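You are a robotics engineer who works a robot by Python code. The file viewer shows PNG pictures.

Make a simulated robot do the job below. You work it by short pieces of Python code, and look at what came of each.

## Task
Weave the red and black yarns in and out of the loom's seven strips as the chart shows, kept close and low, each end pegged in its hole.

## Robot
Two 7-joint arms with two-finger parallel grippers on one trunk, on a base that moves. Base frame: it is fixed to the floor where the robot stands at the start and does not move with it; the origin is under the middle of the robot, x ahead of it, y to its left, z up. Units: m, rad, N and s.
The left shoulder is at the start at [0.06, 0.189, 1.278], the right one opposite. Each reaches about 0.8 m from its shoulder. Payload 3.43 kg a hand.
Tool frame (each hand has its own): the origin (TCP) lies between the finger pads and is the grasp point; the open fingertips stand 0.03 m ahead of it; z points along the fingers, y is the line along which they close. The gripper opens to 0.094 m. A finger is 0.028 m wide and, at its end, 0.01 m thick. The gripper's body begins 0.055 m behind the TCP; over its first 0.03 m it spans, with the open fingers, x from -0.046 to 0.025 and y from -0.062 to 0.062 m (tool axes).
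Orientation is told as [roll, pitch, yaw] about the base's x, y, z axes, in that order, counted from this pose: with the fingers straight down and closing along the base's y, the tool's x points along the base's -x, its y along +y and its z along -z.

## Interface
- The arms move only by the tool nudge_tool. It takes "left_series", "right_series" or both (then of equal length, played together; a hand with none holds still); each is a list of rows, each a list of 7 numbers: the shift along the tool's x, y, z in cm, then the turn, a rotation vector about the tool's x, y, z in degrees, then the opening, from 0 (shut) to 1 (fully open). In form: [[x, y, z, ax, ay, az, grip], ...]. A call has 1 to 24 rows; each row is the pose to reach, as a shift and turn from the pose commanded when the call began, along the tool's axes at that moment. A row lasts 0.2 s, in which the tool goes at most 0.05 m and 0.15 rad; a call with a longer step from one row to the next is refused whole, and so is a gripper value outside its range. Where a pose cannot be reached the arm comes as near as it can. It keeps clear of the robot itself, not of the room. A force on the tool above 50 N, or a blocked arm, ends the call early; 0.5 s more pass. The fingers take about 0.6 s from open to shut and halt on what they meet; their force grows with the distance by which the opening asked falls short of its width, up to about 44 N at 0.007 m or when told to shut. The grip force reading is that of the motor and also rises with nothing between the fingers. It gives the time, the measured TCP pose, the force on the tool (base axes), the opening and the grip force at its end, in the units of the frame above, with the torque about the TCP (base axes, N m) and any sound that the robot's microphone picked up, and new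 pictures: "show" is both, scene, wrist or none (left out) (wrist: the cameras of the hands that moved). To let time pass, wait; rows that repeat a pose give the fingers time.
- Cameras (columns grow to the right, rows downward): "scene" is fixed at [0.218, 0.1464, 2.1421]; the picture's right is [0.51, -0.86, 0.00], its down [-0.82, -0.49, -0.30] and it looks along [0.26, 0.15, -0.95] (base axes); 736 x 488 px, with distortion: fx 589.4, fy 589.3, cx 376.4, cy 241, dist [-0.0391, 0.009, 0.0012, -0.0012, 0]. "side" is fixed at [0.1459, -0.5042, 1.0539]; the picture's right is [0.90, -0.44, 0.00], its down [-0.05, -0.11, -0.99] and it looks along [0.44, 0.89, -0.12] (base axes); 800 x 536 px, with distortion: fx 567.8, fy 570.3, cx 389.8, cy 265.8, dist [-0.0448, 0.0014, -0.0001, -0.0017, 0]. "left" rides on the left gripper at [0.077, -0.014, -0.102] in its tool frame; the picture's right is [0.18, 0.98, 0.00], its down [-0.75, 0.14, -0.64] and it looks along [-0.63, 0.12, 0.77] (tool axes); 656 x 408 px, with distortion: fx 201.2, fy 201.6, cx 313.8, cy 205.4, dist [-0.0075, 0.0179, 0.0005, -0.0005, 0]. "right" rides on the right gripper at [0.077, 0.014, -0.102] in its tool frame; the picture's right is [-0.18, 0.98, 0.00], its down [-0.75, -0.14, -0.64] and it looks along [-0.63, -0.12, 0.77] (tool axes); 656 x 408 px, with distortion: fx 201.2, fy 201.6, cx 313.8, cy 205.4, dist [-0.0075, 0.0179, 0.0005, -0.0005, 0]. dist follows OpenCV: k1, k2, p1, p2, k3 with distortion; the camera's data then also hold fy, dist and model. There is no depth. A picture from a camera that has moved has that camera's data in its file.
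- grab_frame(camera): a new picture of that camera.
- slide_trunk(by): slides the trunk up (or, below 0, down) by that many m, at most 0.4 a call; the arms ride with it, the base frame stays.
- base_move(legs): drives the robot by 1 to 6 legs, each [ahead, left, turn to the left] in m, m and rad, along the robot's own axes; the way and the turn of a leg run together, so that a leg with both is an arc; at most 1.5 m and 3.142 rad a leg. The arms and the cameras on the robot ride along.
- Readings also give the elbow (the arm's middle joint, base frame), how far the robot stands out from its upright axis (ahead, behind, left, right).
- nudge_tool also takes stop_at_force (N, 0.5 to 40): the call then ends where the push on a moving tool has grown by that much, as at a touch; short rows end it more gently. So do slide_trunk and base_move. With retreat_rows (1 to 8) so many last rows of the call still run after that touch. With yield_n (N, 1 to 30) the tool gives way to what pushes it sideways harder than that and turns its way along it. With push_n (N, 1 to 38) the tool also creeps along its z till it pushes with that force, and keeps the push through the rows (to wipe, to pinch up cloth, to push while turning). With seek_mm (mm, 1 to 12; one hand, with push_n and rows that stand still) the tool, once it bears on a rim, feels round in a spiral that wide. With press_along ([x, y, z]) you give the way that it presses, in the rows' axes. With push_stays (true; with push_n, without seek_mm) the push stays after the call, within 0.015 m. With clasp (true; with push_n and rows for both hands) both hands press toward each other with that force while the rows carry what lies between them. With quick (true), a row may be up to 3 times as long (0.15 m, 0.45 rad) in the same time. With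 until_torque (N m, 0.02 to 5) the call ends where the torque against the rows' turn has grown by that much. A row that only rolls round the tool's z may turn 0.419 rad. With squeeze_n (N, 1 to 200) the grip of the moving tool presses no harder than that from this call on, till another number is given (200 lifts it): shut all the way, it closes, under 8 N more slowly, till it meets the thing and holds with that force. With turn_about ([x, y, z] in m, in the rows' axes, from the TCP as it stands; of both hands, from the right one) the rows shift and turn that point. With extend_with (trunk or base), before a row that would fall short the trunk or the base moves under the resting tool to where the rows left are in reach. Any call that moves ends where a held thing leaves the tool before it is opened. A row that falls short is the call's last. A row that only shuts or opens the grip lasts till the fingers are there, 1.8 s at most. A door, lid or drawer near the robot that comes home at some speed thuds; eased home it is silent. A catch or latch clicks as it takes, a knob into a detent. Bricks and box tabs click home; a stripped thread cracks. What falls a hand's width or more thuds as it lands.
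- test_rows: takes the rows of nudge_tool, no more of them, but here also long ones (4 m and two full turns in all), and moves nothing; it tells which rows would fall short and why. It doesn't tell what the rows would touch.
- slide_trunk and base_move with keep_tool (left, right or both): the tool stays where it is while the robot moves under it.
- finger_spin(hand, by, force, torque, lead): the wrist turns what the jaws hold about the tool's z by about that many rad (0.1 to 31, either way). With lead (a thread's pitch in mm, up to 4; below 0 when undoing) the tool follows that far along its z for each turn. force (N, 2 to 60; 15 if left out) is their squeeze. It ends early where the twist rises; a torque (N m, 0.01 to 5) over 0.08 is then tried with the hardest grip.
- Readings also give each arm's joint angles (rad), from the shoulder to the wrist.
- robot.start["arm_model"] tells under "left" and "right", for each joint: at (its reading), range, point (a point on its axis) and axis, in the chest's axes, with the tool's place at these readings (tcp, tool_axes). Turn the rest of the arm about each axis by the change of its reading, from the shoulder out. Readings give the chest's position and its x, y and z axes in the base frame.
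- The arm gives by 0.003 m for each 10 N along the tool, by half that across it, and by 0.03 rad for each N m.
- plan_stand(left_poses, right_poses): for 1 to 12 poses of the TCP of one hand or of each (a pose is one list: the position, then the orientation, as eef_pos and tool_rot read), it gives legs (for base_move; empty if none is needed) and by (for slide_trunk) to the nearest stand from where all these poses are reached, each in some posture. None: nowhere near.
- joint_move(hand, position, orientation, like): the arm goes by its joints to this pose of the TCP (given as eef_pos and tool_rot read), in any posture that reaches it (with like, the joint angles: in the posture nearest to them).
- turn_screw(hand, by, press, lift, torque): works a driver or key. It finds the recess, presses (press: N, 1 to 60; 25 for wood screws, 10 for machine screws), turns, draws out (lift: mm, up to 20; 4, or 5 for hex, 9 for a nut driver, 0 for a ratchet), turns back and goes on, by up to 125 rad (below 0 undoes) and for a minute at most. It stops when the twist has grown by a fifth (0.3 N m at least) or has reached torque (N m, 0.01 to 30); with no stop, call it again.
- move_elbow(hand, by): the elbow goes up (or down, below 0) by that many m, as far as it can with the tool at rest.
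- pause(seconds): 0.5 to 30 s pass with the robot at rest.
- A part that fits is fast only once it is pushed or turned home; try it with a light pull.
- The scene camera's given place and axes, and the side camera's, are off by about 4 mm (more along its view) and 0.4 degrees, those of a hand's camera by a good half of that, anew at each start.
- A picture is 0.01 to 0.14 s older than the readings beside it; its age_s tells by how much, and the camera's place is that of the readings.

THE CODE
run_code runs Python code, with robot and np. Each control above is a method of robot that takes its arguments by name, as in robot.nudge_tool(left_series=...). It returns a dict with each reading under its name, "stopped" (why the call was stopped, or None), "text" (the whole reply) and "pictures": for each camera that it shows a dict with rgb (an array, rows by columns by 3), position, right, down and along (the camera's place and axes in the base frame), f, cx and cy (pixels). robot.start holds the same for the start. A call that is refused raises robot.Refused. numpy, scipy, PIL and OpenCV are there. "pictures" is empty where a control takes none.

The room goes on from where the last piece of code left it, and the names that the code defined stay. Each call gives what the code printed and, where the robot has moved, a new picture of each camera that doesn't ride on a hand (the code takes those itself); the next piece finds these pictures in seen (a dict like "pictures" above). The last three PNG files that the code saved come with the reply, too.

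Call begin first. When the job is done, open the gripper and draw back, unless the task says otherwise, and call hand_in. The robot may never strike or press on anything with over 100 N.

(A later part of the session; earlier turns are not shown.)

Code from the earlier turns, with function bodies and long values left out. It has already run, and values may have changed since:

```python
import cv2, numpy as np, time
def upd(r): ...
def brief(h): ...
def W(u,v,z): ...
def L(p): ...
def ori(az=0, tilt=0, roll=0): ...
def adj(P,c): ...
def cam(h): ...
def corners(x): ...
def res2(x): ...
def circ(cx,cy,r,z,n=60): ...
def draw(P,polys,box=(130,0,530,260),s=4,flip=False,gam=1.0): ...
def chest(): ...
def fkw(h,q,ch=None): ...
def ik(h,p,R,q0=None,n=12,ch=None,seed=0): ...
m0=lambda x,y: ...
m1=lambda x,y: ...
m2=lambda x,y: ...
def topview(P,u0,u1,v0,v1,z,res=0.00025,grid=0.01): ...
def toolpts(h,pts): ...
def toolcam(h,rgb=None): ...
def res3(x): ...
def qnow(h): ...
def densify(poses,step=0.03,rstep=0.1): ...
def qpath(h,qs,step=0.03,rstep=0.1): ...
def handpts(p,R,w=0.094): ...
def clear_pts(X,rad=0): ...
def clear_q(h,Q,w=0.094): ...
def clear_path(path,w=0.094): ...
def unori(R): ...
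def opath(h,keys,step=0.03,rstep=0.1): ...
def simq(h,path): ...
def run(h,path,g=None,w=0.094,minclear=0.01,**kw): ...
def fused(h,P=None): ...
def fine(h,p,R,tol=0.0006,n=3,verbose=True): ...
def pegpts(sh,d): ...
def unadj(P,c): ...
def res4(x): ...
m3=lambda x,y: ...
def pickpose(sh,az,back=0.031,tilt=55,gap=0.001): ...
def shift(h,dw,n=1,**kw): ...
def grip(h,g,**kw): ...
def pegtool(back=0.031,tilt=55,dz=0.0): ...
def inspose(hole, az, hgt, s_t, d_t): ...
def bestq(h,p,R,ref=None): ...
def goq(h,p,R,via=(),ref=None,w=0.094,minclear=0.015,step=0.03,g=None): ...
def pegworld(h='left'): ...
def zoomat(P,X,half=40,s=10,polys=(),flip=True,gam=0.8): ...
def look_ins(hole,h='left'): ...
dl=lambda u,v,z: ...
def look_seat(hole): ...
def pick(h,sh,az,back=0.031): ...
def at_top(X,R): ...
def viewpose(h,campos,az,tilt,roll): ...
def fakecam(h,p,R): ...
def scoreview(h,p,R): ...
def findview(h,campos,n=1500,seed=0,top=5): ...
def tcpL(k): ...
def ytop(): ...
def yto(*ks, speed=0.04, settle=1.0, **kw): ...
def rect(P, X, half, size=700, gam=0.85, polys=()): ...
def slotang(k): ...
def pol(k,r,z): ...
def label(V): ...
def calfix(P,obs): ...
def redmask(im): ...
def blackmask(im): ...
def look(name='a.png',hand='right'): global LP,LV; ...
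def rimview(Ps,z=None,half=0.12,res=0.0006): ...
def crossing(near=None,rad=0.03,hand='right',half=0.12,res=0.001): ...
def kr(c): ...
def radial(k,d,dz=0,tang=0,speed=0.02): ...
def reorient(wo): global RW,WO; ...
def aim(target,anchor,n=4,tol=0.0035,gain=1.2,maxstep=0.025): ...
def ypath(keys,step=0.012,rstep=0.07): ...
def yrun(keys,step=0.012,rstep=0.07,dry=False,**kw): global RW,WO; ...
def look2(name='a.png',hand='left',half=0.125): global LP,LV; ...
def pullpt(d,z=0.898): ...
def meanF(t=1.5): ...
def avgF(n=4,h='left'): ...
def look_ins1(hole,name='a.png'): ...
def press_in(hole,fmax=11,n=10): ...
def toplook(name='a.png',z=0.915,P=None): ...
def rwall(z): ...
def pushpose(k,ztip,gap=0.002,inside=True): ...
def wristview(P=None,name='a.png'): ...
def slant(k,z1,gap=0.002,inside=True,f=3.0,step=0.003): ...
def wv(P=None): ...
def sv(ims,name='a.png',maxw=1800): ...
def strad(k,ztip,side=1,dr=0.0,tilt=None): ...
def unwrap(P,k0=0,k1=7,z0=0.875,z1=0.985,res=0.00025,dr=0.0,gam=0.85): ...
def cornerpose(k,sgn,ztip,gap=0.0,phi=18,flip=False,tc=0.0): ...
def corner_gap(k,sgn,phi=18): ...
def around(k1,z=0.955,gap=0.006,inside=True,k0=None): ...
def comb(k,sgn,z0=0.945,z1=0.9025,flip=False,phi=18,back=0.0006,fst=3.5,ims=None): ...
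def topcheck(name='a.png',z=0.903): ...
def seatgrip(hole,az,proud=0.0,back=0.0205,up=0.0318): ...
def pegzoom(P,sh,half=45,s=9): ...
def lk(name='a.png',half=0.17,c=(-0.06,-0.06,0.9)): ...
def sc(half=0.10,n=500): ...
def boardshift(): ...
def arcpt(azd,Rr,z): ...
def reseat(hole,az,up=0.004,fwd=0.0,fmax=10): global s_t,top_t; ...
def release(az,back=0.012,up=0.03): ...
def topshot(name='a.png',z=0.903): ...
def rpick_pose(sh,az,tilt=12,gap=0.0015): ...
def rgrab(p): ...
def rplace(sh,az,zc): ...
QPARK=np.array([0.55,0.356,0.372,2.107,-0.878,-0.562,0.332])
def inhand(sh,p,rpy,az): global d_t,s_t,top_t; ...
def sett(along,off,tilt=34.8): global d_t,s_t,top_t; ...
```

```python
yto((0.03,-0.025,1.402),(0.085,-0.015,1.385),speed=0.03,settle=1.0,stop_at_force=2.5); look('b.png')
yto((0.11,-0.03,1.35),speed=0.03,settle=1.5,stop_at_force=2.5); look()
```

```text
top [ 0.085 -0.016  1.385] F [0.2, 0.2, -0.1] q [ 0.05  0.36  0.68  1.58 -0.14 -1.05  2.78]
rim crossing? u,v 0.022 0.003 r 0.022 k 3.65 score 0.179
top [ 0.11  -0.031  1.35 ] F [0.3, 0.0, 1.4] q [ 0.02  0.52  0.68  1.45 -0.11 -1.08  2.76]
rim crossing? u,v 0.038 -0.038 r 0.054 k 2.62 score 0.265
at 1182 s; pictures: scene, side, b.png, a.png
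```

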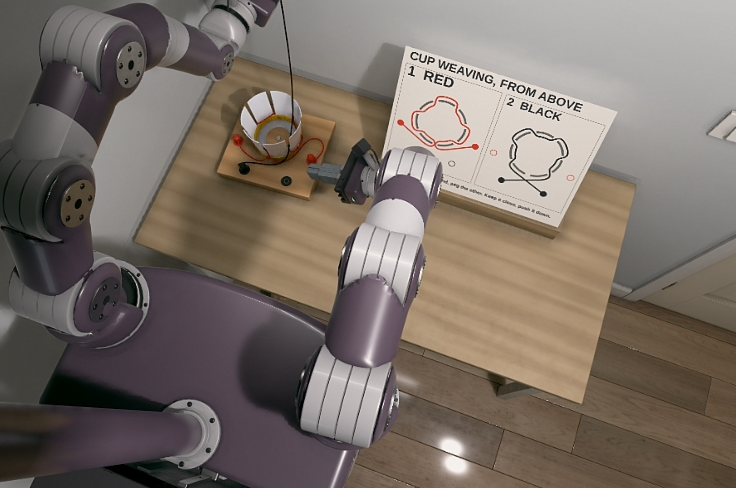

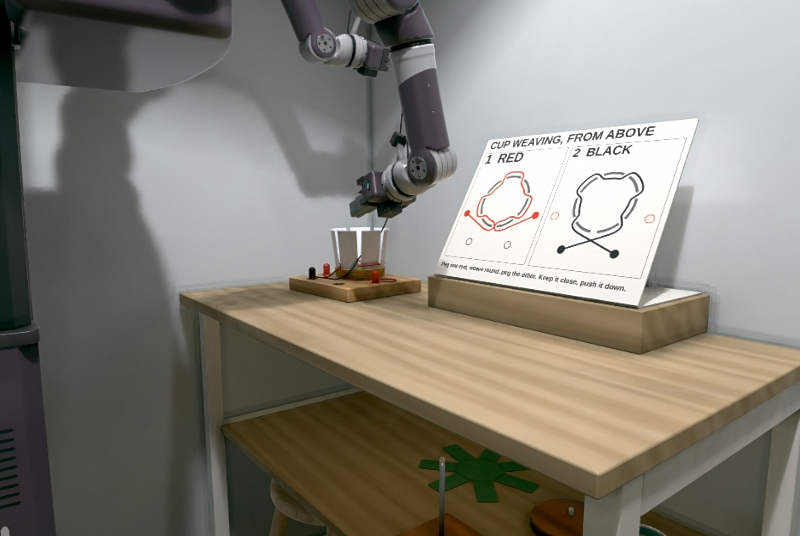

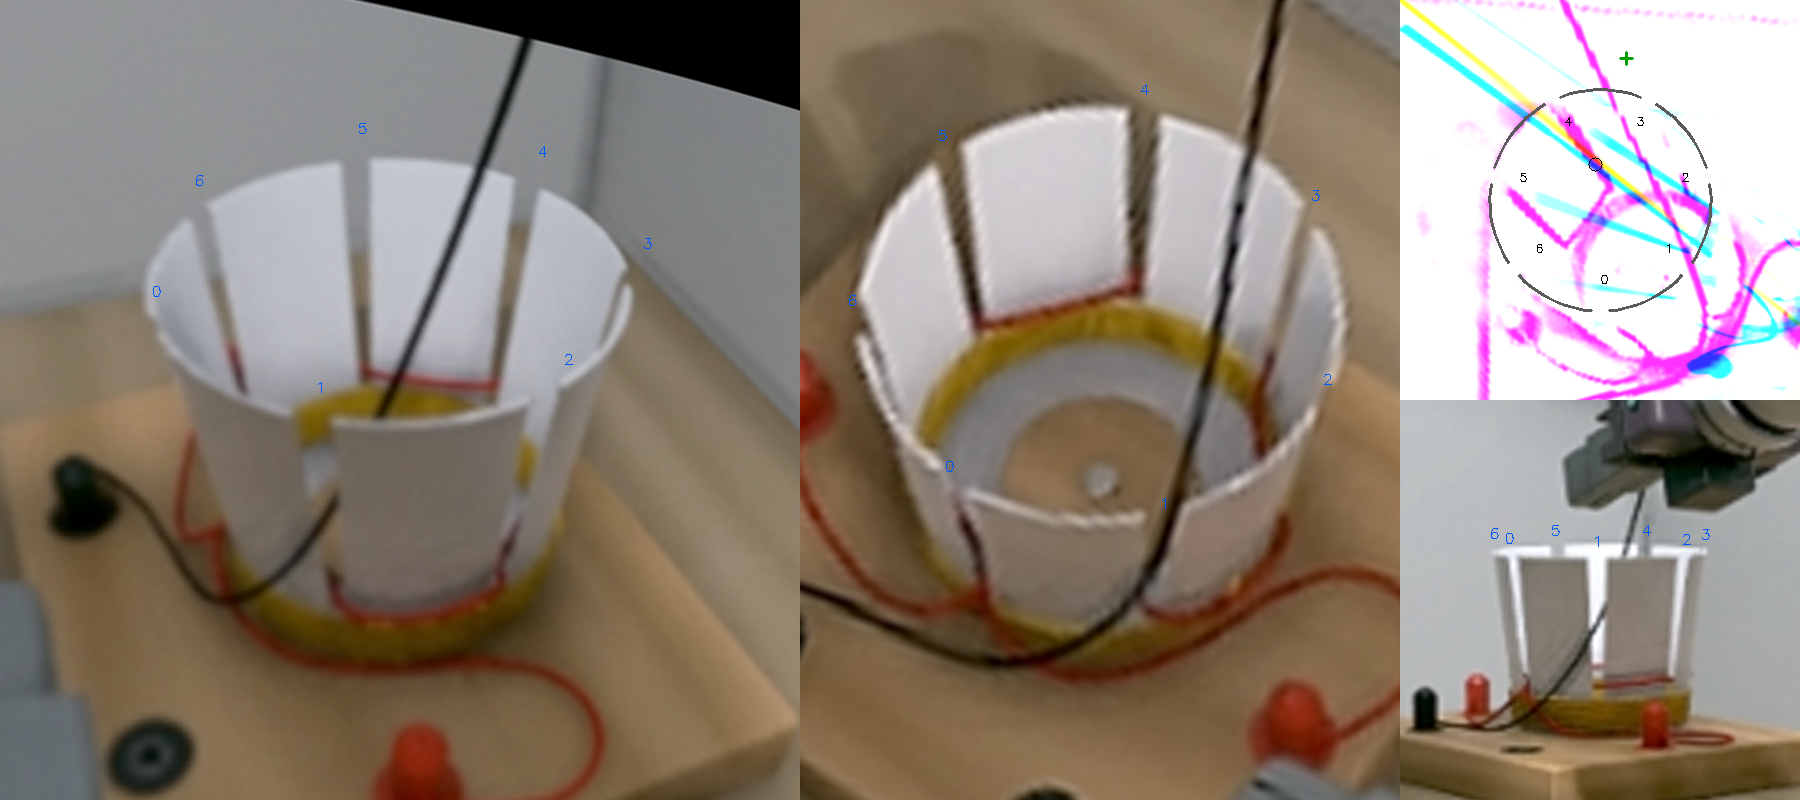

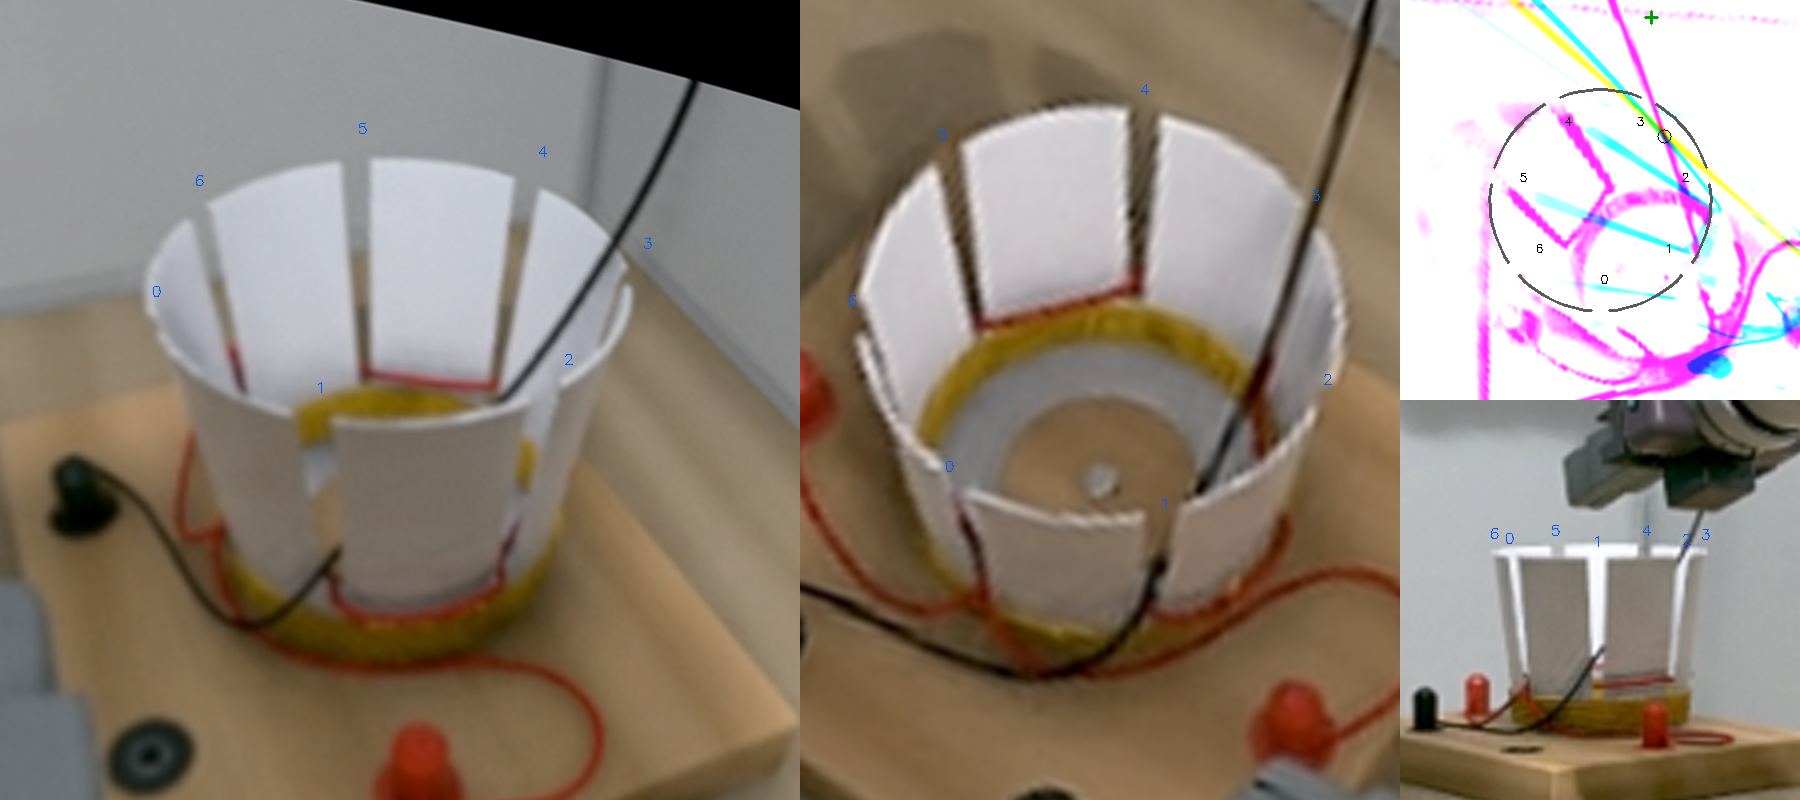

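```python
def blackmask(im):
    f=im.astype(np.float32); g=f.max(2); bg=cv2.medianBlur(g.astype(np.uint8),11).astype(np.float32); bg=np.maximum(bg,cv2.morphologyEx(g,cv2.MORPH_CLOSE,np.ones((5,5),np.uint8)))
    return np.clip((bg-g)/(bg+5)*3.5-0.9,0,1)
MASK=blackmask
yto((0.05,-0.045,1.355),speed=0.025,settle=1.5); look()
```

```text
top [ 0.051 -0.045  1.355] F [0.6, 0.1, -0.1] q [-0.04  0.34  0.77  1.66 -0.04 -1.2   2.71]
rim crossing? u,v 0.032 -0.042 r 0.053 k 2.48 score 0.19
at 1187 s; pictures: scene, side, a.png
```

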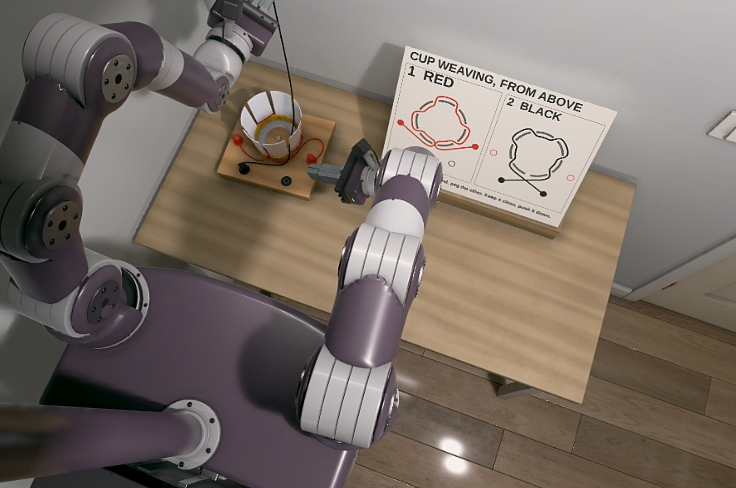

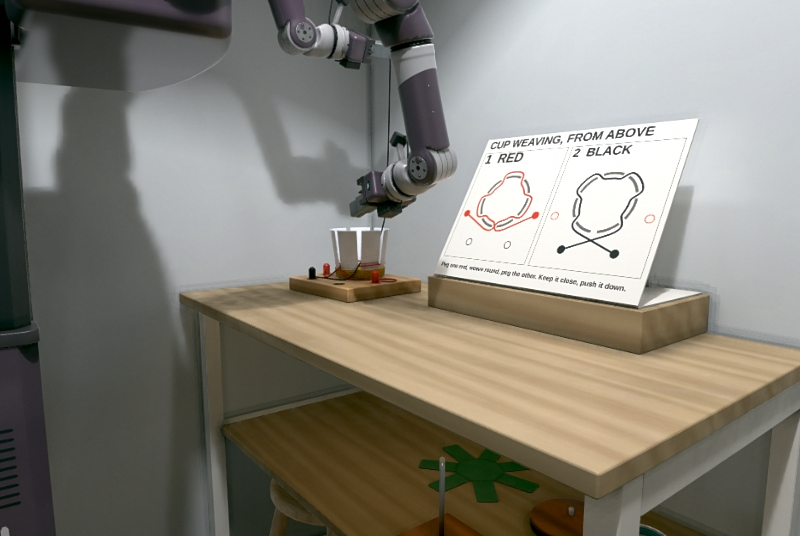

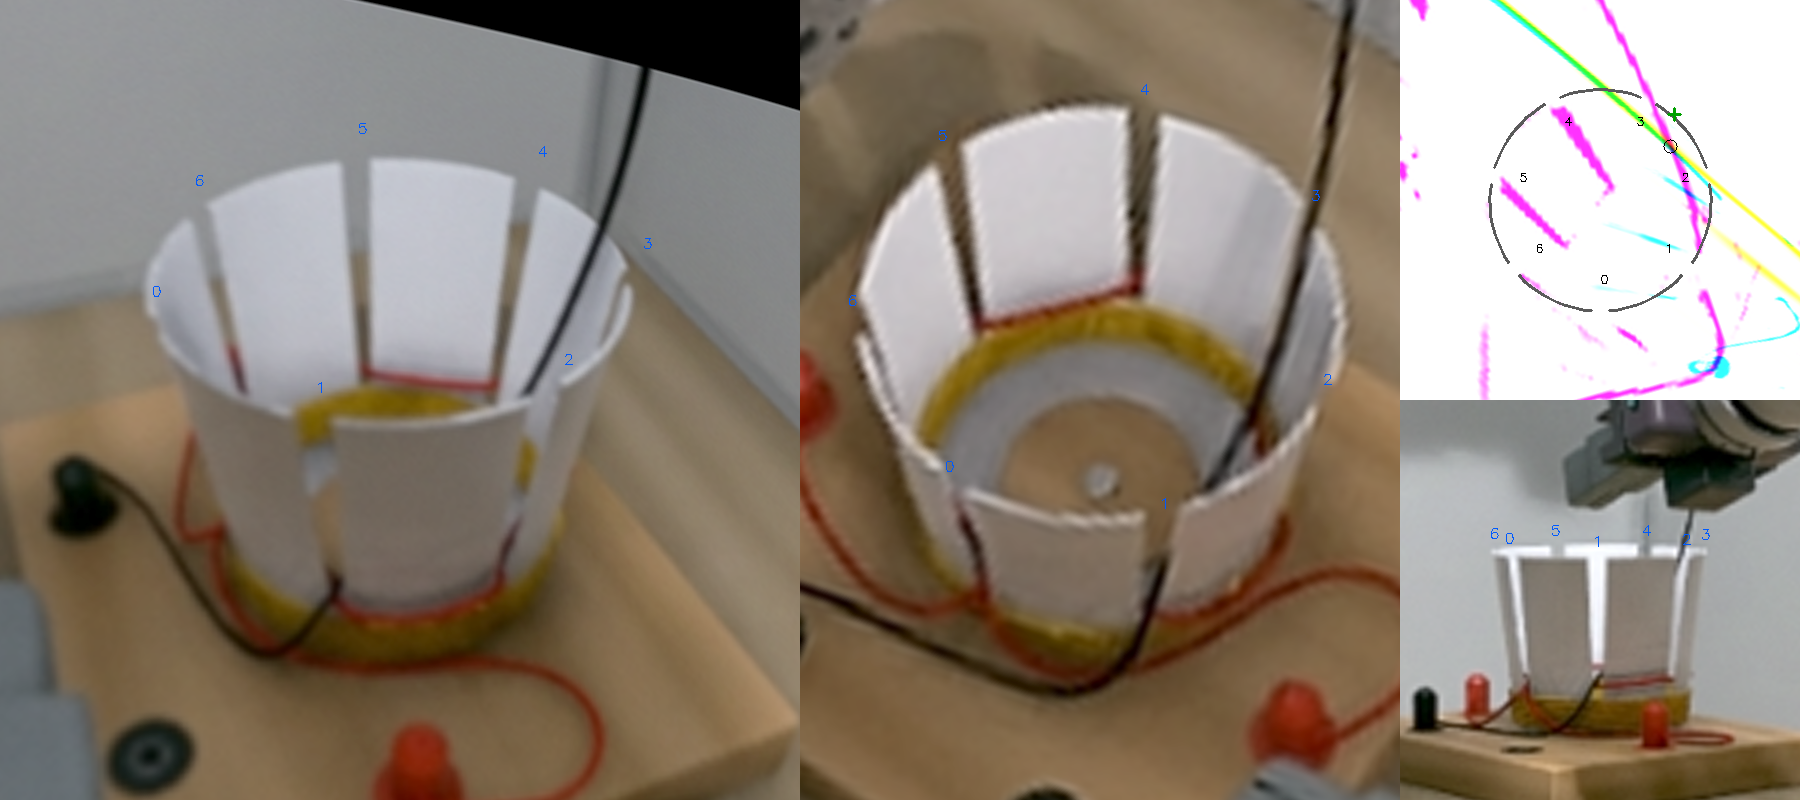

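```python
c=aim(pol(2,0.057,0),pol(1,0.056,0)); look()
```

```text
cross [ 0.031 -0.043] (2.45, 0.053) score 0.1902 err [-0.018 -0.013]
top [ 0.027 -0.06   1.368] F [-0.2, 0.4, -0.2] q [-0.09  0.25  0.79  1.74  0.02 -1.22  2.7 ]
  cross [ 0.012 -0.051] (2.01, 0.052) score 0.1847 err [ 0.001 -0.005]
top [ 0.03  -0.064  1.366] F [0.3, -0.1, -1.0] q [-0.09  0.26  0.79  1.73  0.02 -1.22  2.7 ]
  cross [ 0.013 -0.055] (2.01, 0.057) score 0.2087 err [-0.    -0.001]
rim crossing? u,v 0.013 -0.055 r 0.056 k 2.0 score 0.181
at 1193 s; pictures: scene, side, a.png
```

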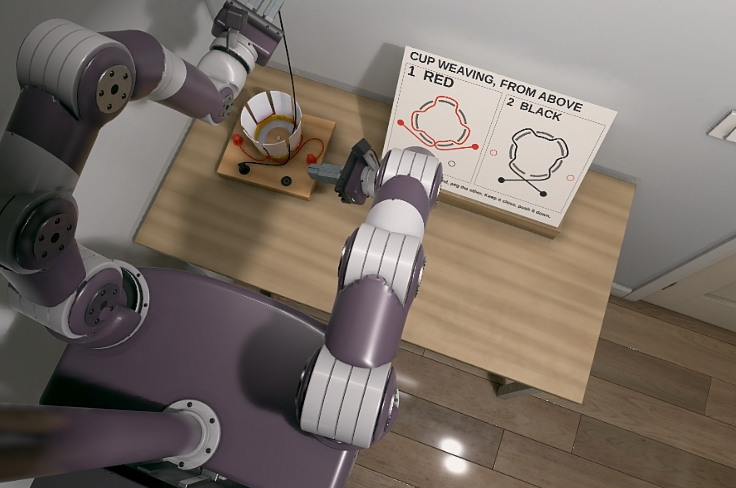

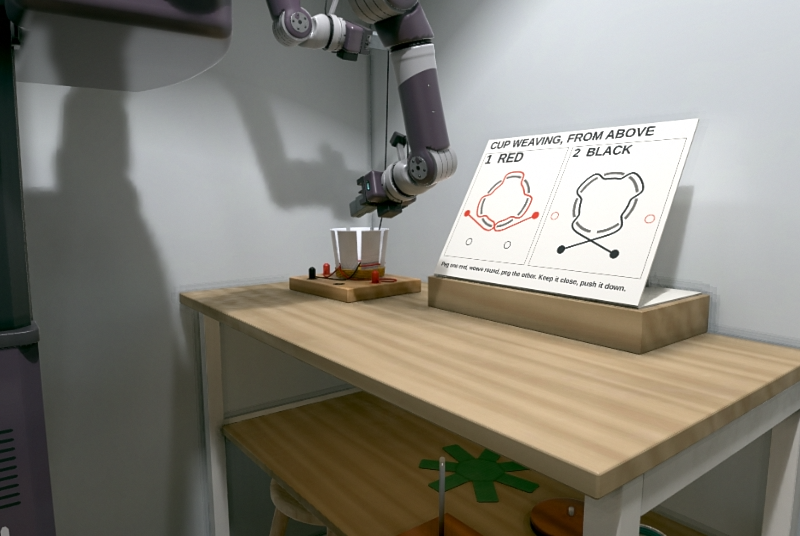

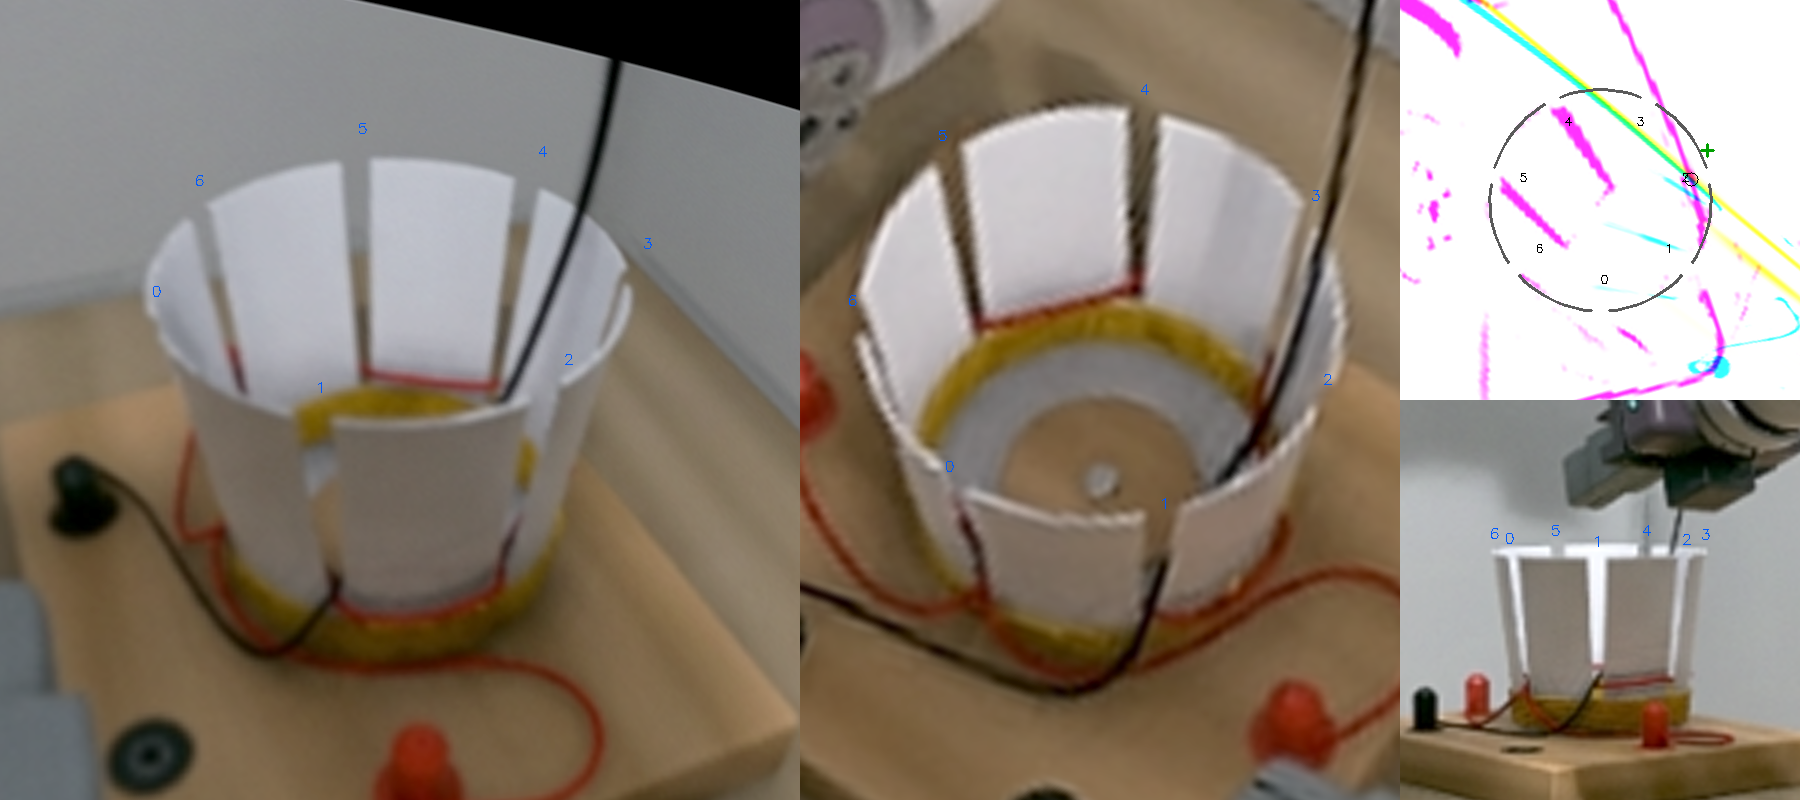

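```python
radial(2,0.04,dz=-0.008); look('b.png')
radial(2,0.04,dz=-0.012); look()
```

```text
top [ 0.037 -0.103  1.358] F [-0.3, -0.1, -0.8] q [-0.21  0.33  0.78  1.66  0.15 -1.21  2.65]
rim crossing? u,v 0.02 -0.068 r 0.071 k 2.07 score 0.208
top [ 0.047 -0.145  1.347] F [-0.2, -0.4, 0.2] q [-0.3   0.41  0.75  1.57  0.24 -1.18  2.61]
rim crossing? u,v 0.025 -0.078 r 0.082 k 2.1 score 0.319
at 1201 s; pictures: scene, side, b.png, a.png
```

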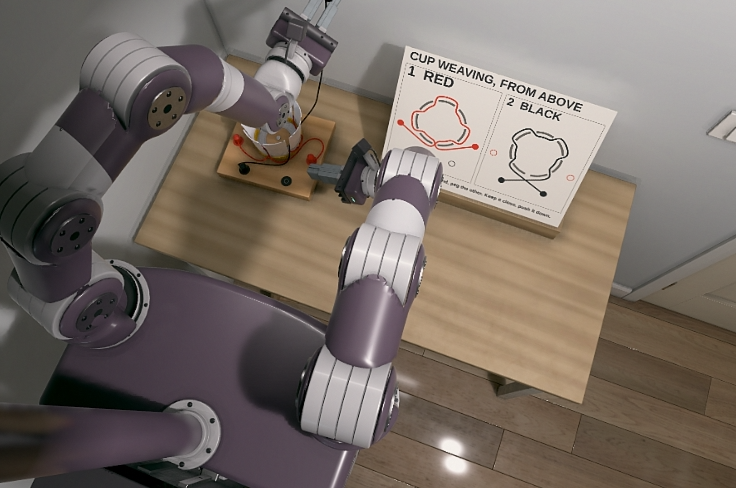

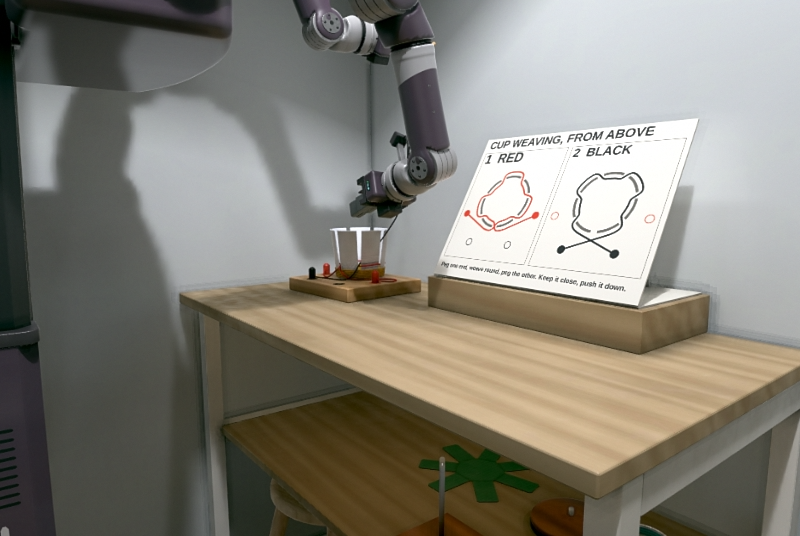

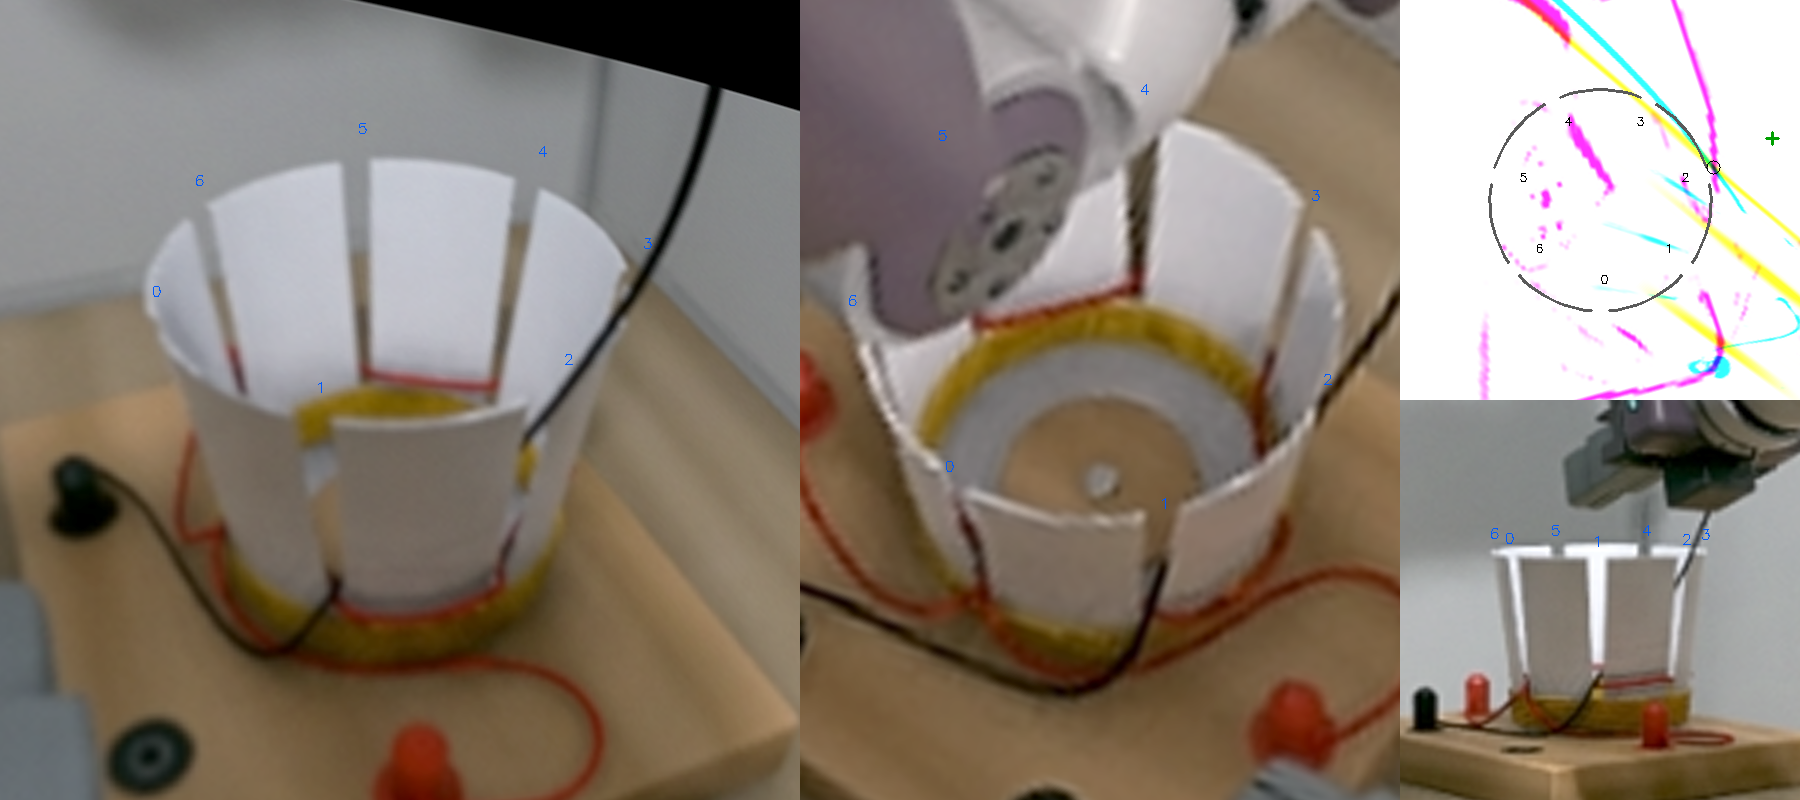

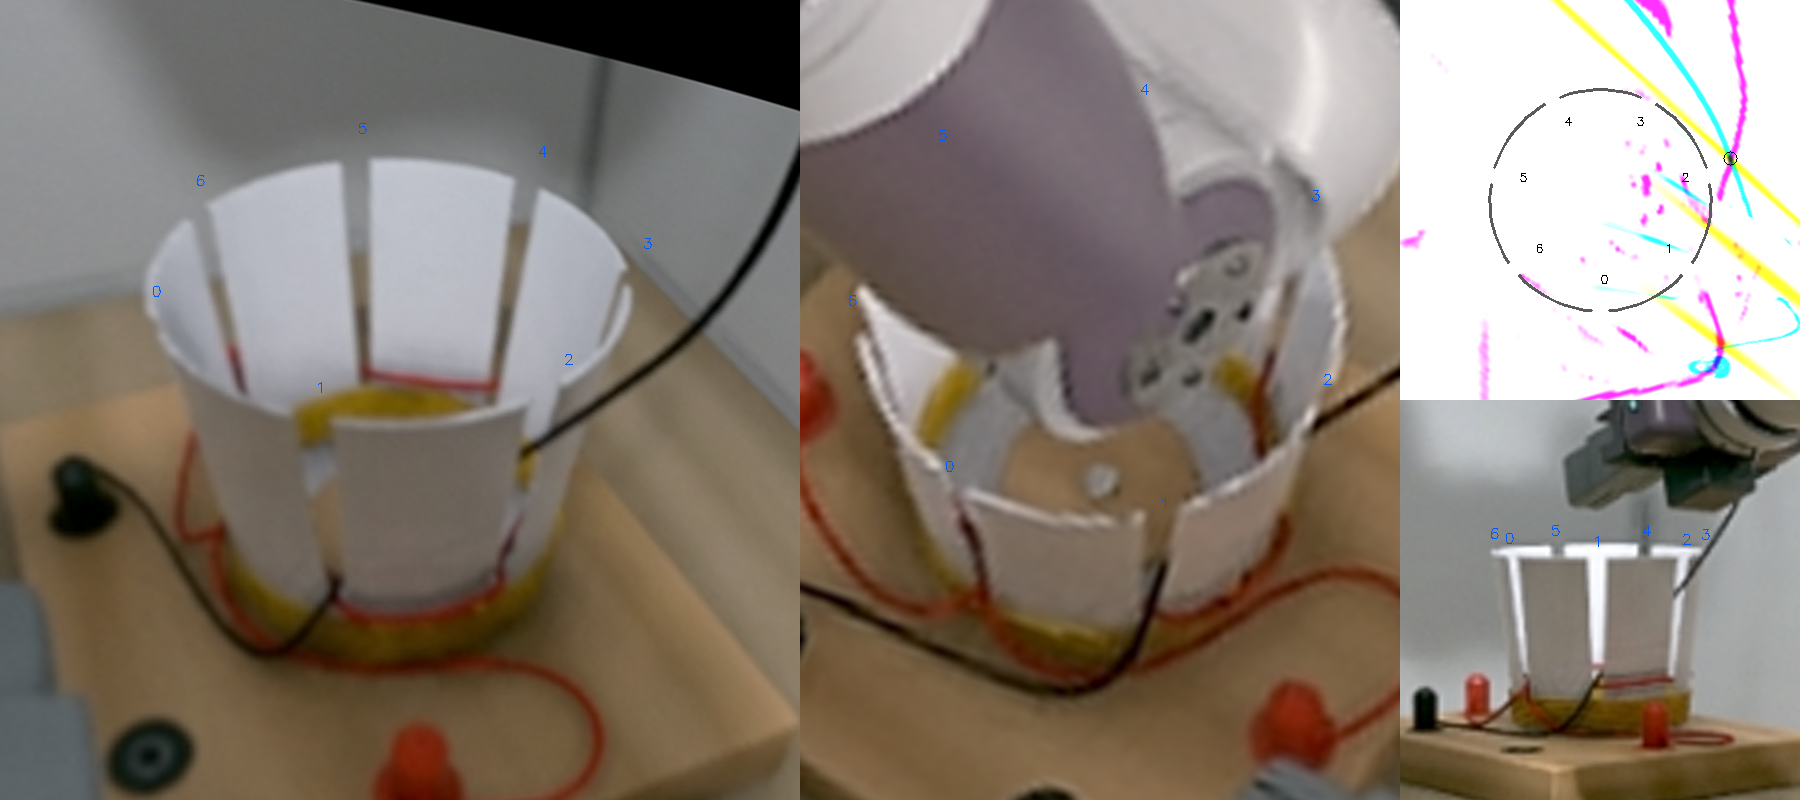

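```python
yto((0.06,-0.165,1.28),speed=0.03,settle=1.5); look()
QFAR=bestq('right',W(-0.22,-0.80,1.25),ori(-30,45,0),ref=QPARK); print(np.round(QFAR,2))
path,Q=qpath('right',[np.array([0.1,0.75,0.3,1.6,-1.4,-1.0,-0.9]),QPARK,QFAR]); print(len(path),clear_q('right',Q[::4],0.03))
for p,R in path[::5]: print(np.round(L(p),3))
```

```text
top [ 0.059 -0.165  1.28 ] F [-0.1, -0.5, -0.4] q [-0.35  0.64  0.76  1.4   0.3  -1.24  2.61]
rim crossing? u,v 0.095 -0.11 r 0.145 k 2.54 score 0.001
[ 1.02  0.59  0.4   1.62 -1.17 -0.42  0.72]
59 {'wallL': 0.369, 'wallB': 0.131, 'table': 0.164, 'cup': 0.116, 'board': 0.148, 'chart': 0.084}
[-0.108 -0.169  1.047]
[-0.067 -0.194  1.105]
[-0.038 -0.223  1.166]
[-0.02  -0.253  1.226]
[-0.014 -0.286  1.28 ]
[-0.016 -0.339  1.283]
[-0.029 -0.392  1.283]
[-0.051 -0.443  1.282]
[-0.082 -0.488  1.279]
[-0.122 -0.526  1.275]
[-0.146 -0.611  1.267]
[-0.181 -0.73   1.256]
at 1206 s; pictures: scene, side, a.png
```

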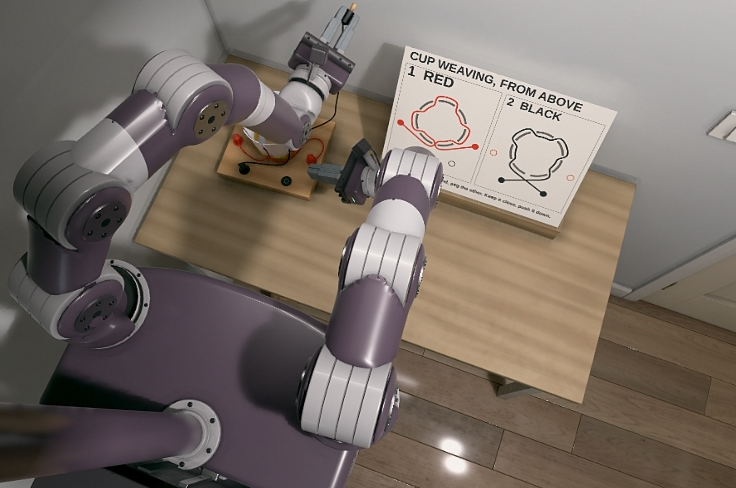

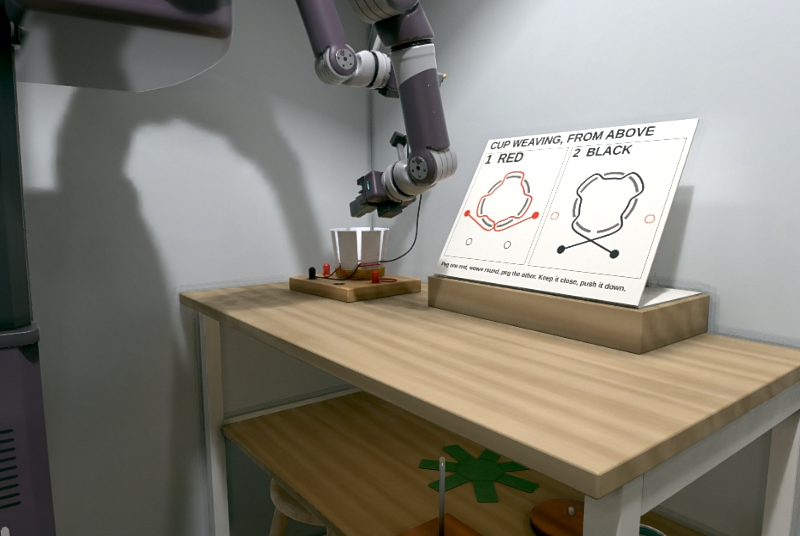

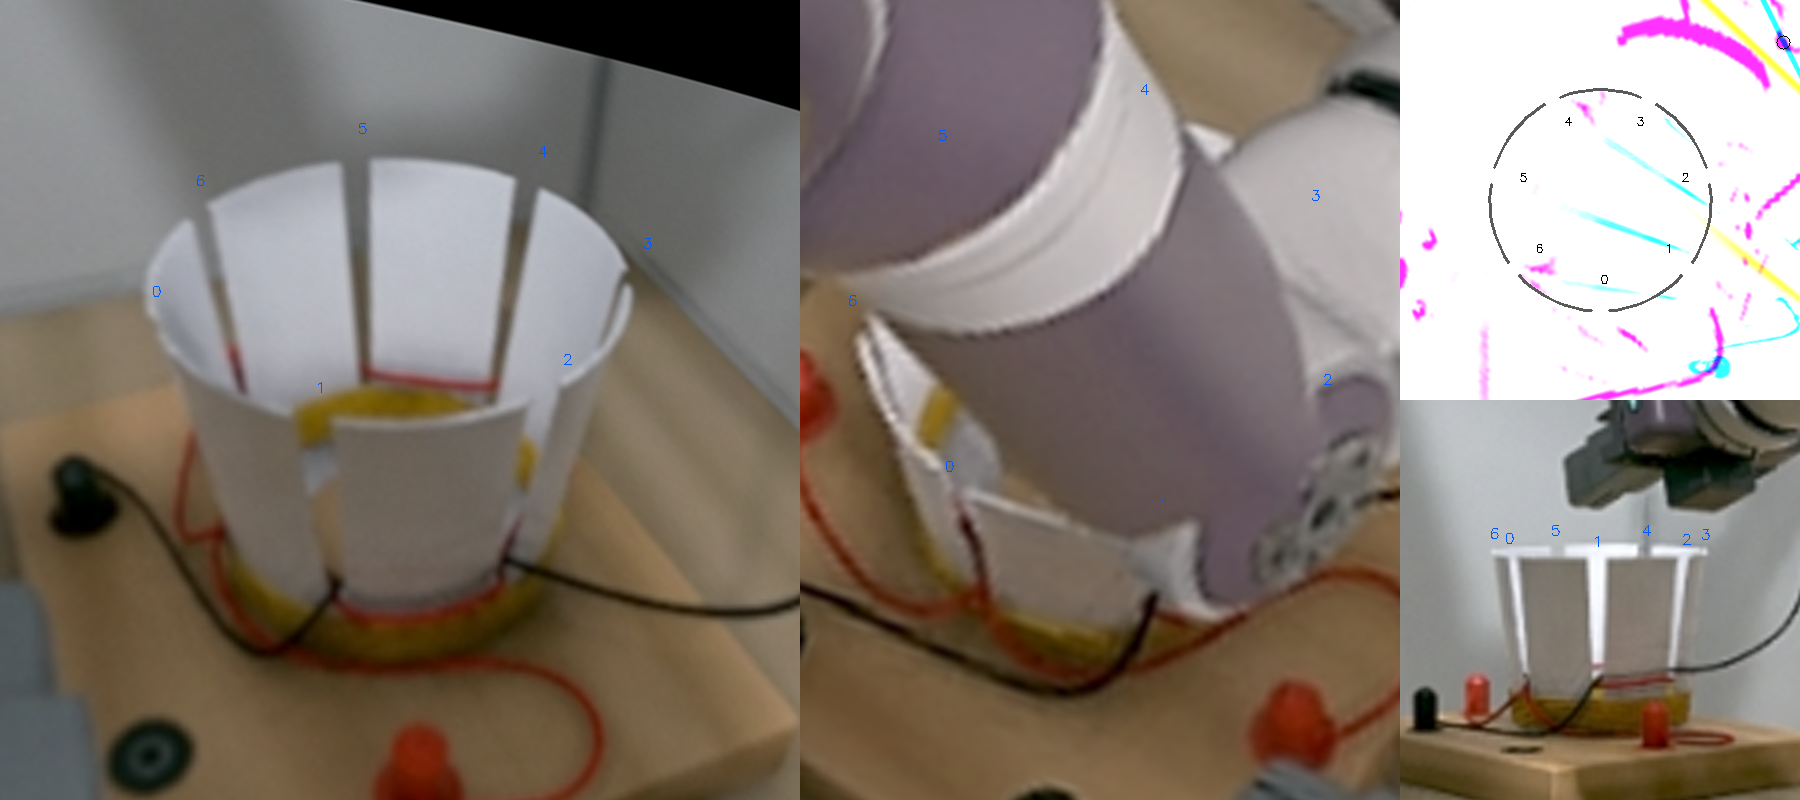

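```python
keys_=[(-0.15,-0.26,1.08,80,66,-160),(-0.16,-0.38,1.17,55,58,-110),(-0.16,-0.52,1.25,15,48,-35),(-0.22,-0.80,1.25,-30,45,0)]
path=opath('right',keys_); Q=simq('right',path); print(len(path),len(Q),clear_q('right',Q,0.01)); print(np.round(Q[::5]+Q[-1:],2))
def armpts(h,q,w=0.03):
    p,R,J=fkw(h,q); return handpts(p,R,w),np.vstack([np.linspace(J[i],J[i+1],4) for i in range(1,6)])
from scipy.spatial.distance import cdist
def selfclear(h,Q):
    o='left' if h=='right' else 'right'; Ho,Ao=armpts(o,qnow(o)); m=9
    for q in Q:
        Hh,Ah=armpts(h,q); m=min(m,cdist(Hh,Ho).min(),cdist(Hh,Ao).min()-0.055,cdist(Ah,Ho).min()-0.055,cdist(Ah,Ao).min()-0.12)
    return round(float(m),3)
print(selfclear('right',Q))
```

```text
49 49 {'wallL': 0.394, 'wallB': 0.249, 'table': 0.171, 'cup': 0.147, 'board': 0.164, 'chart': 0.097}
[[-0.03  1.4   0.4   1.13 -1.62 -1.21 -2.74]
 [ 0.21  1.15  0.4   1.55 -1.61 -1.13 -2.59]
 [ 0.33  0.99  0.4   1.75 -1.53 -1.07 -2.29]
 [ 0.44  0.84  0.4   1.9  -1.48 -1.01 -1.93]
 [ 0.51  0.73  0.4   1.99 -1.38 -0.96 -1.56]
 [ 0.57  0.62  0.4   2.05 -1.28 -0.9  -1.17]
 [ 0.61  0.52  0.4   2.09 -1.2  -0.82 -0.74]
 [ 0.67  0.44  0.4   2.09 -1.14 -0.73 -0.31]
 [ 0.86  0.47  0.4   1.96 -1.13 -0.64  0.05]
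 [ 0.98  0.54  0.4   1.75 -1.14 -0.5   0.48]
 [ 1.02  0.59  0.4   1.62 -1.17 -0.42  0.72]]
0.076
at 1206 s; pictures: none, as the robot has not moved
```

```python
run('right',path,w=0.01); brief('right')
S2=np.array(pol(2,0.056,0.905))
def sph(S,azd,el,d): a,e=np.radians([azd,el]); return tuple(S+d*np.array([np.cos(e)*np.cos(a),np.cos(e)*np.sin(a),np.sin(e)]))
K=[(*sph(S2,-95,62,0.405),-15,88,-155),(*sph(S2,-108,48,0.415),-25,82,-155),(*sph(S2,-112,32,0.425),-35,74,-155),(*sph(S2,-112,16,0.43),-42,66,-155),(*sph(S2,-112,4,0.435),-45,62,-155)]
print(np.round(K,3))
path=ypath(K,0.015); Q=simq('left',path); print(len(path),len(Q),clear_q('left',Q,0.015),selfclear('left',Q)); print(np.round(Q[::5]+Q[-1:],2))
Rr=ori(-45,62,-155); print(ik('left',at_top(W(*sph(S2,-112,2,0.51)),Rr),Rr,q0=Q[-1]))
```

```text
right t 1217.6 pos [ 0.6382 -0.1452  1.2487] rot [-0.003 -0.788 -0.275] F [0.0, 0.5, -0.3] w 0.0005 gf 0.1 q [1.019, 0.766, 0.04, 1.855, -1.058, -0.445, 0.595] stop None
[[  -0.004   -0.244    1.263  -15.      88.    -155.   ]
 [  -0.073   -0.319    1.213  -25.      82.    -155.   ]
 [  -0.123   -0.389    1.13   -35.      74.    -155.   ]
 [  -0.142   -0.438    1.024  -42.      66.    -155.   ]
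 [  -0.15    -0.457    0.935  -45.      62.    -155.   ]]
40 40 {'wallL': 0.18, 'wallB': 0.126, 'table': 0.076, 'cup': 0.28, 'board': 0.254, 'chart': 0.092} 0.115
[[-0.36  0.84  0.4   1.67  0.28 -1.34  2.64]
 [-0.5   0.84  0.4   1.74  0.33 -1.38  2.65]
 [-0.62  0.87  0.4   1.77  0.35 -1.39  2.67]
 [-0.73  0.92  0.4   1.76  0.36 -1.37  2.69]
 [-0.81  1.03  0.4   1.66  0.34 -1.29  2.69]
 [-0.87  1.15  0.4   1.51  0.31 -1.18  2.68]
 [-0.9   1.32  0.4   1.27  0.28 -1.04  2.66]
 [-0.92  1.52  0.4   0.97  0.26 -0.88  2.64]
 [-0.92  1.69  0.4   0.69  0.27 -0.74  2.6 ]]
[array([-1.0612,  2.1678, -0.0068,  0.2398,  0.7793, -0.4344,  2.1412])]
at 1218 s; pictures: scene, side
```

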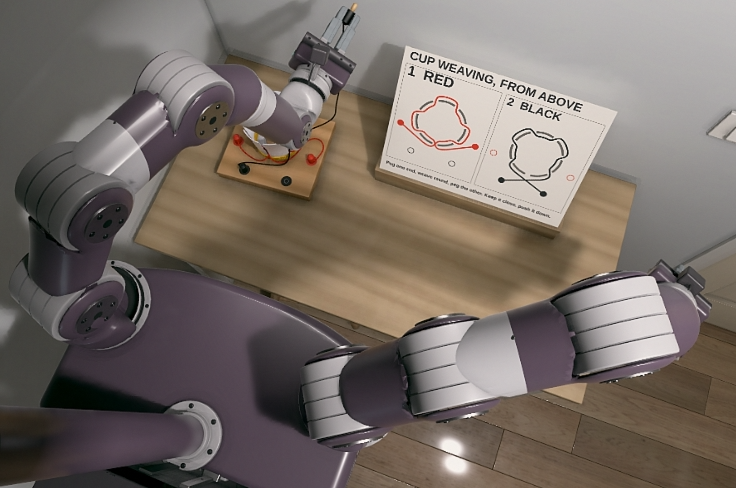

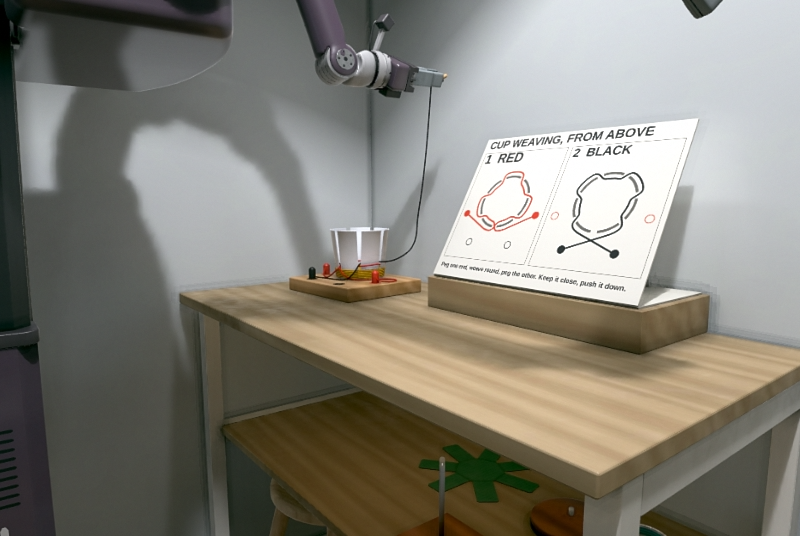

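```python
K=[(*sph(S2,-95,62,0.415),-15,88,-155),(*sph(S2,-106,48,0.43),-28,82,-155),(*sph(S2,-110,32,0.44),-42,76,-155),(*sph(S2,-110,16,0.45),-52,70,-155),(*sph(S2,-111,4,0.455),-58,66,-155)]
Rr=ori(-58,66,-155); print([np.round(s,2) for s in ik('left',at_top(W(*sph(S2,-111,2,0.51)),Rr),Rr,q0=Q[-1])])
yrun(K,step=0.012,stop_at_force=3); upd(robot.pause(seconds=1)); print(np.round(ytop(),3))
def lk2(name='a.png'):
    sv([rect(cam('scene'),W(-0.02,-0.03,0.9),0.15,800)['rgb'],rect(cam('side'),W(-0.02,-0.02,0.92),0.14,800)['rgb']],name)
lk2()
```

```text
[array([-0.96,  2.26, -0.13,  0.3 ,  0.02, -0.44,  2.69])]
48 48 {'wallL': 0.18, 'wallB': 0.125, 'table': 0.071, 'cup': 0.28, 'board': 0.249, 'chart': 0.092}
[[-0.36  0.83  0.4   1.66  0.28 -1.33  2.64]
 [-0.5   0.82  0.4   1.74  0.34 -1.37  2.65]
 [-0.62  0.84  0.4   1.76  0.33 -1.36  2.66]
 [-0.72  0.9   0.4   1.74  0.28 -1.32  2.68]
 [-0.77  1.02  0.4   1.63  0.2  -1.28  2.69]
 [-0.81  1.17  0.4   1.46  0.11 -1.19  2.69]
 [-0.84  1.35  0.4   1.2   0.03 -1.05  2.7 ]
 [-0.85  1.57  0.4   0.88 -0.05 -0.89  2.72]
 [-0.85  1.77  0.4   0.54 -0.13 -0.73  2.77]]
left t 1241.5 pos [0.6155 0.1831 0.9559] rot [-0.745  0.975  1.535] F [0.8, 0.3, 0.3] w 0.0142 gf 43.7 q [-0.85, 1.754, 0.384, 0.595, -0.133, -0.744, 2.766] stop None
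[-0.151 -0.478  0.938]
at 1243 s; pictures: scene, side, a.png
```

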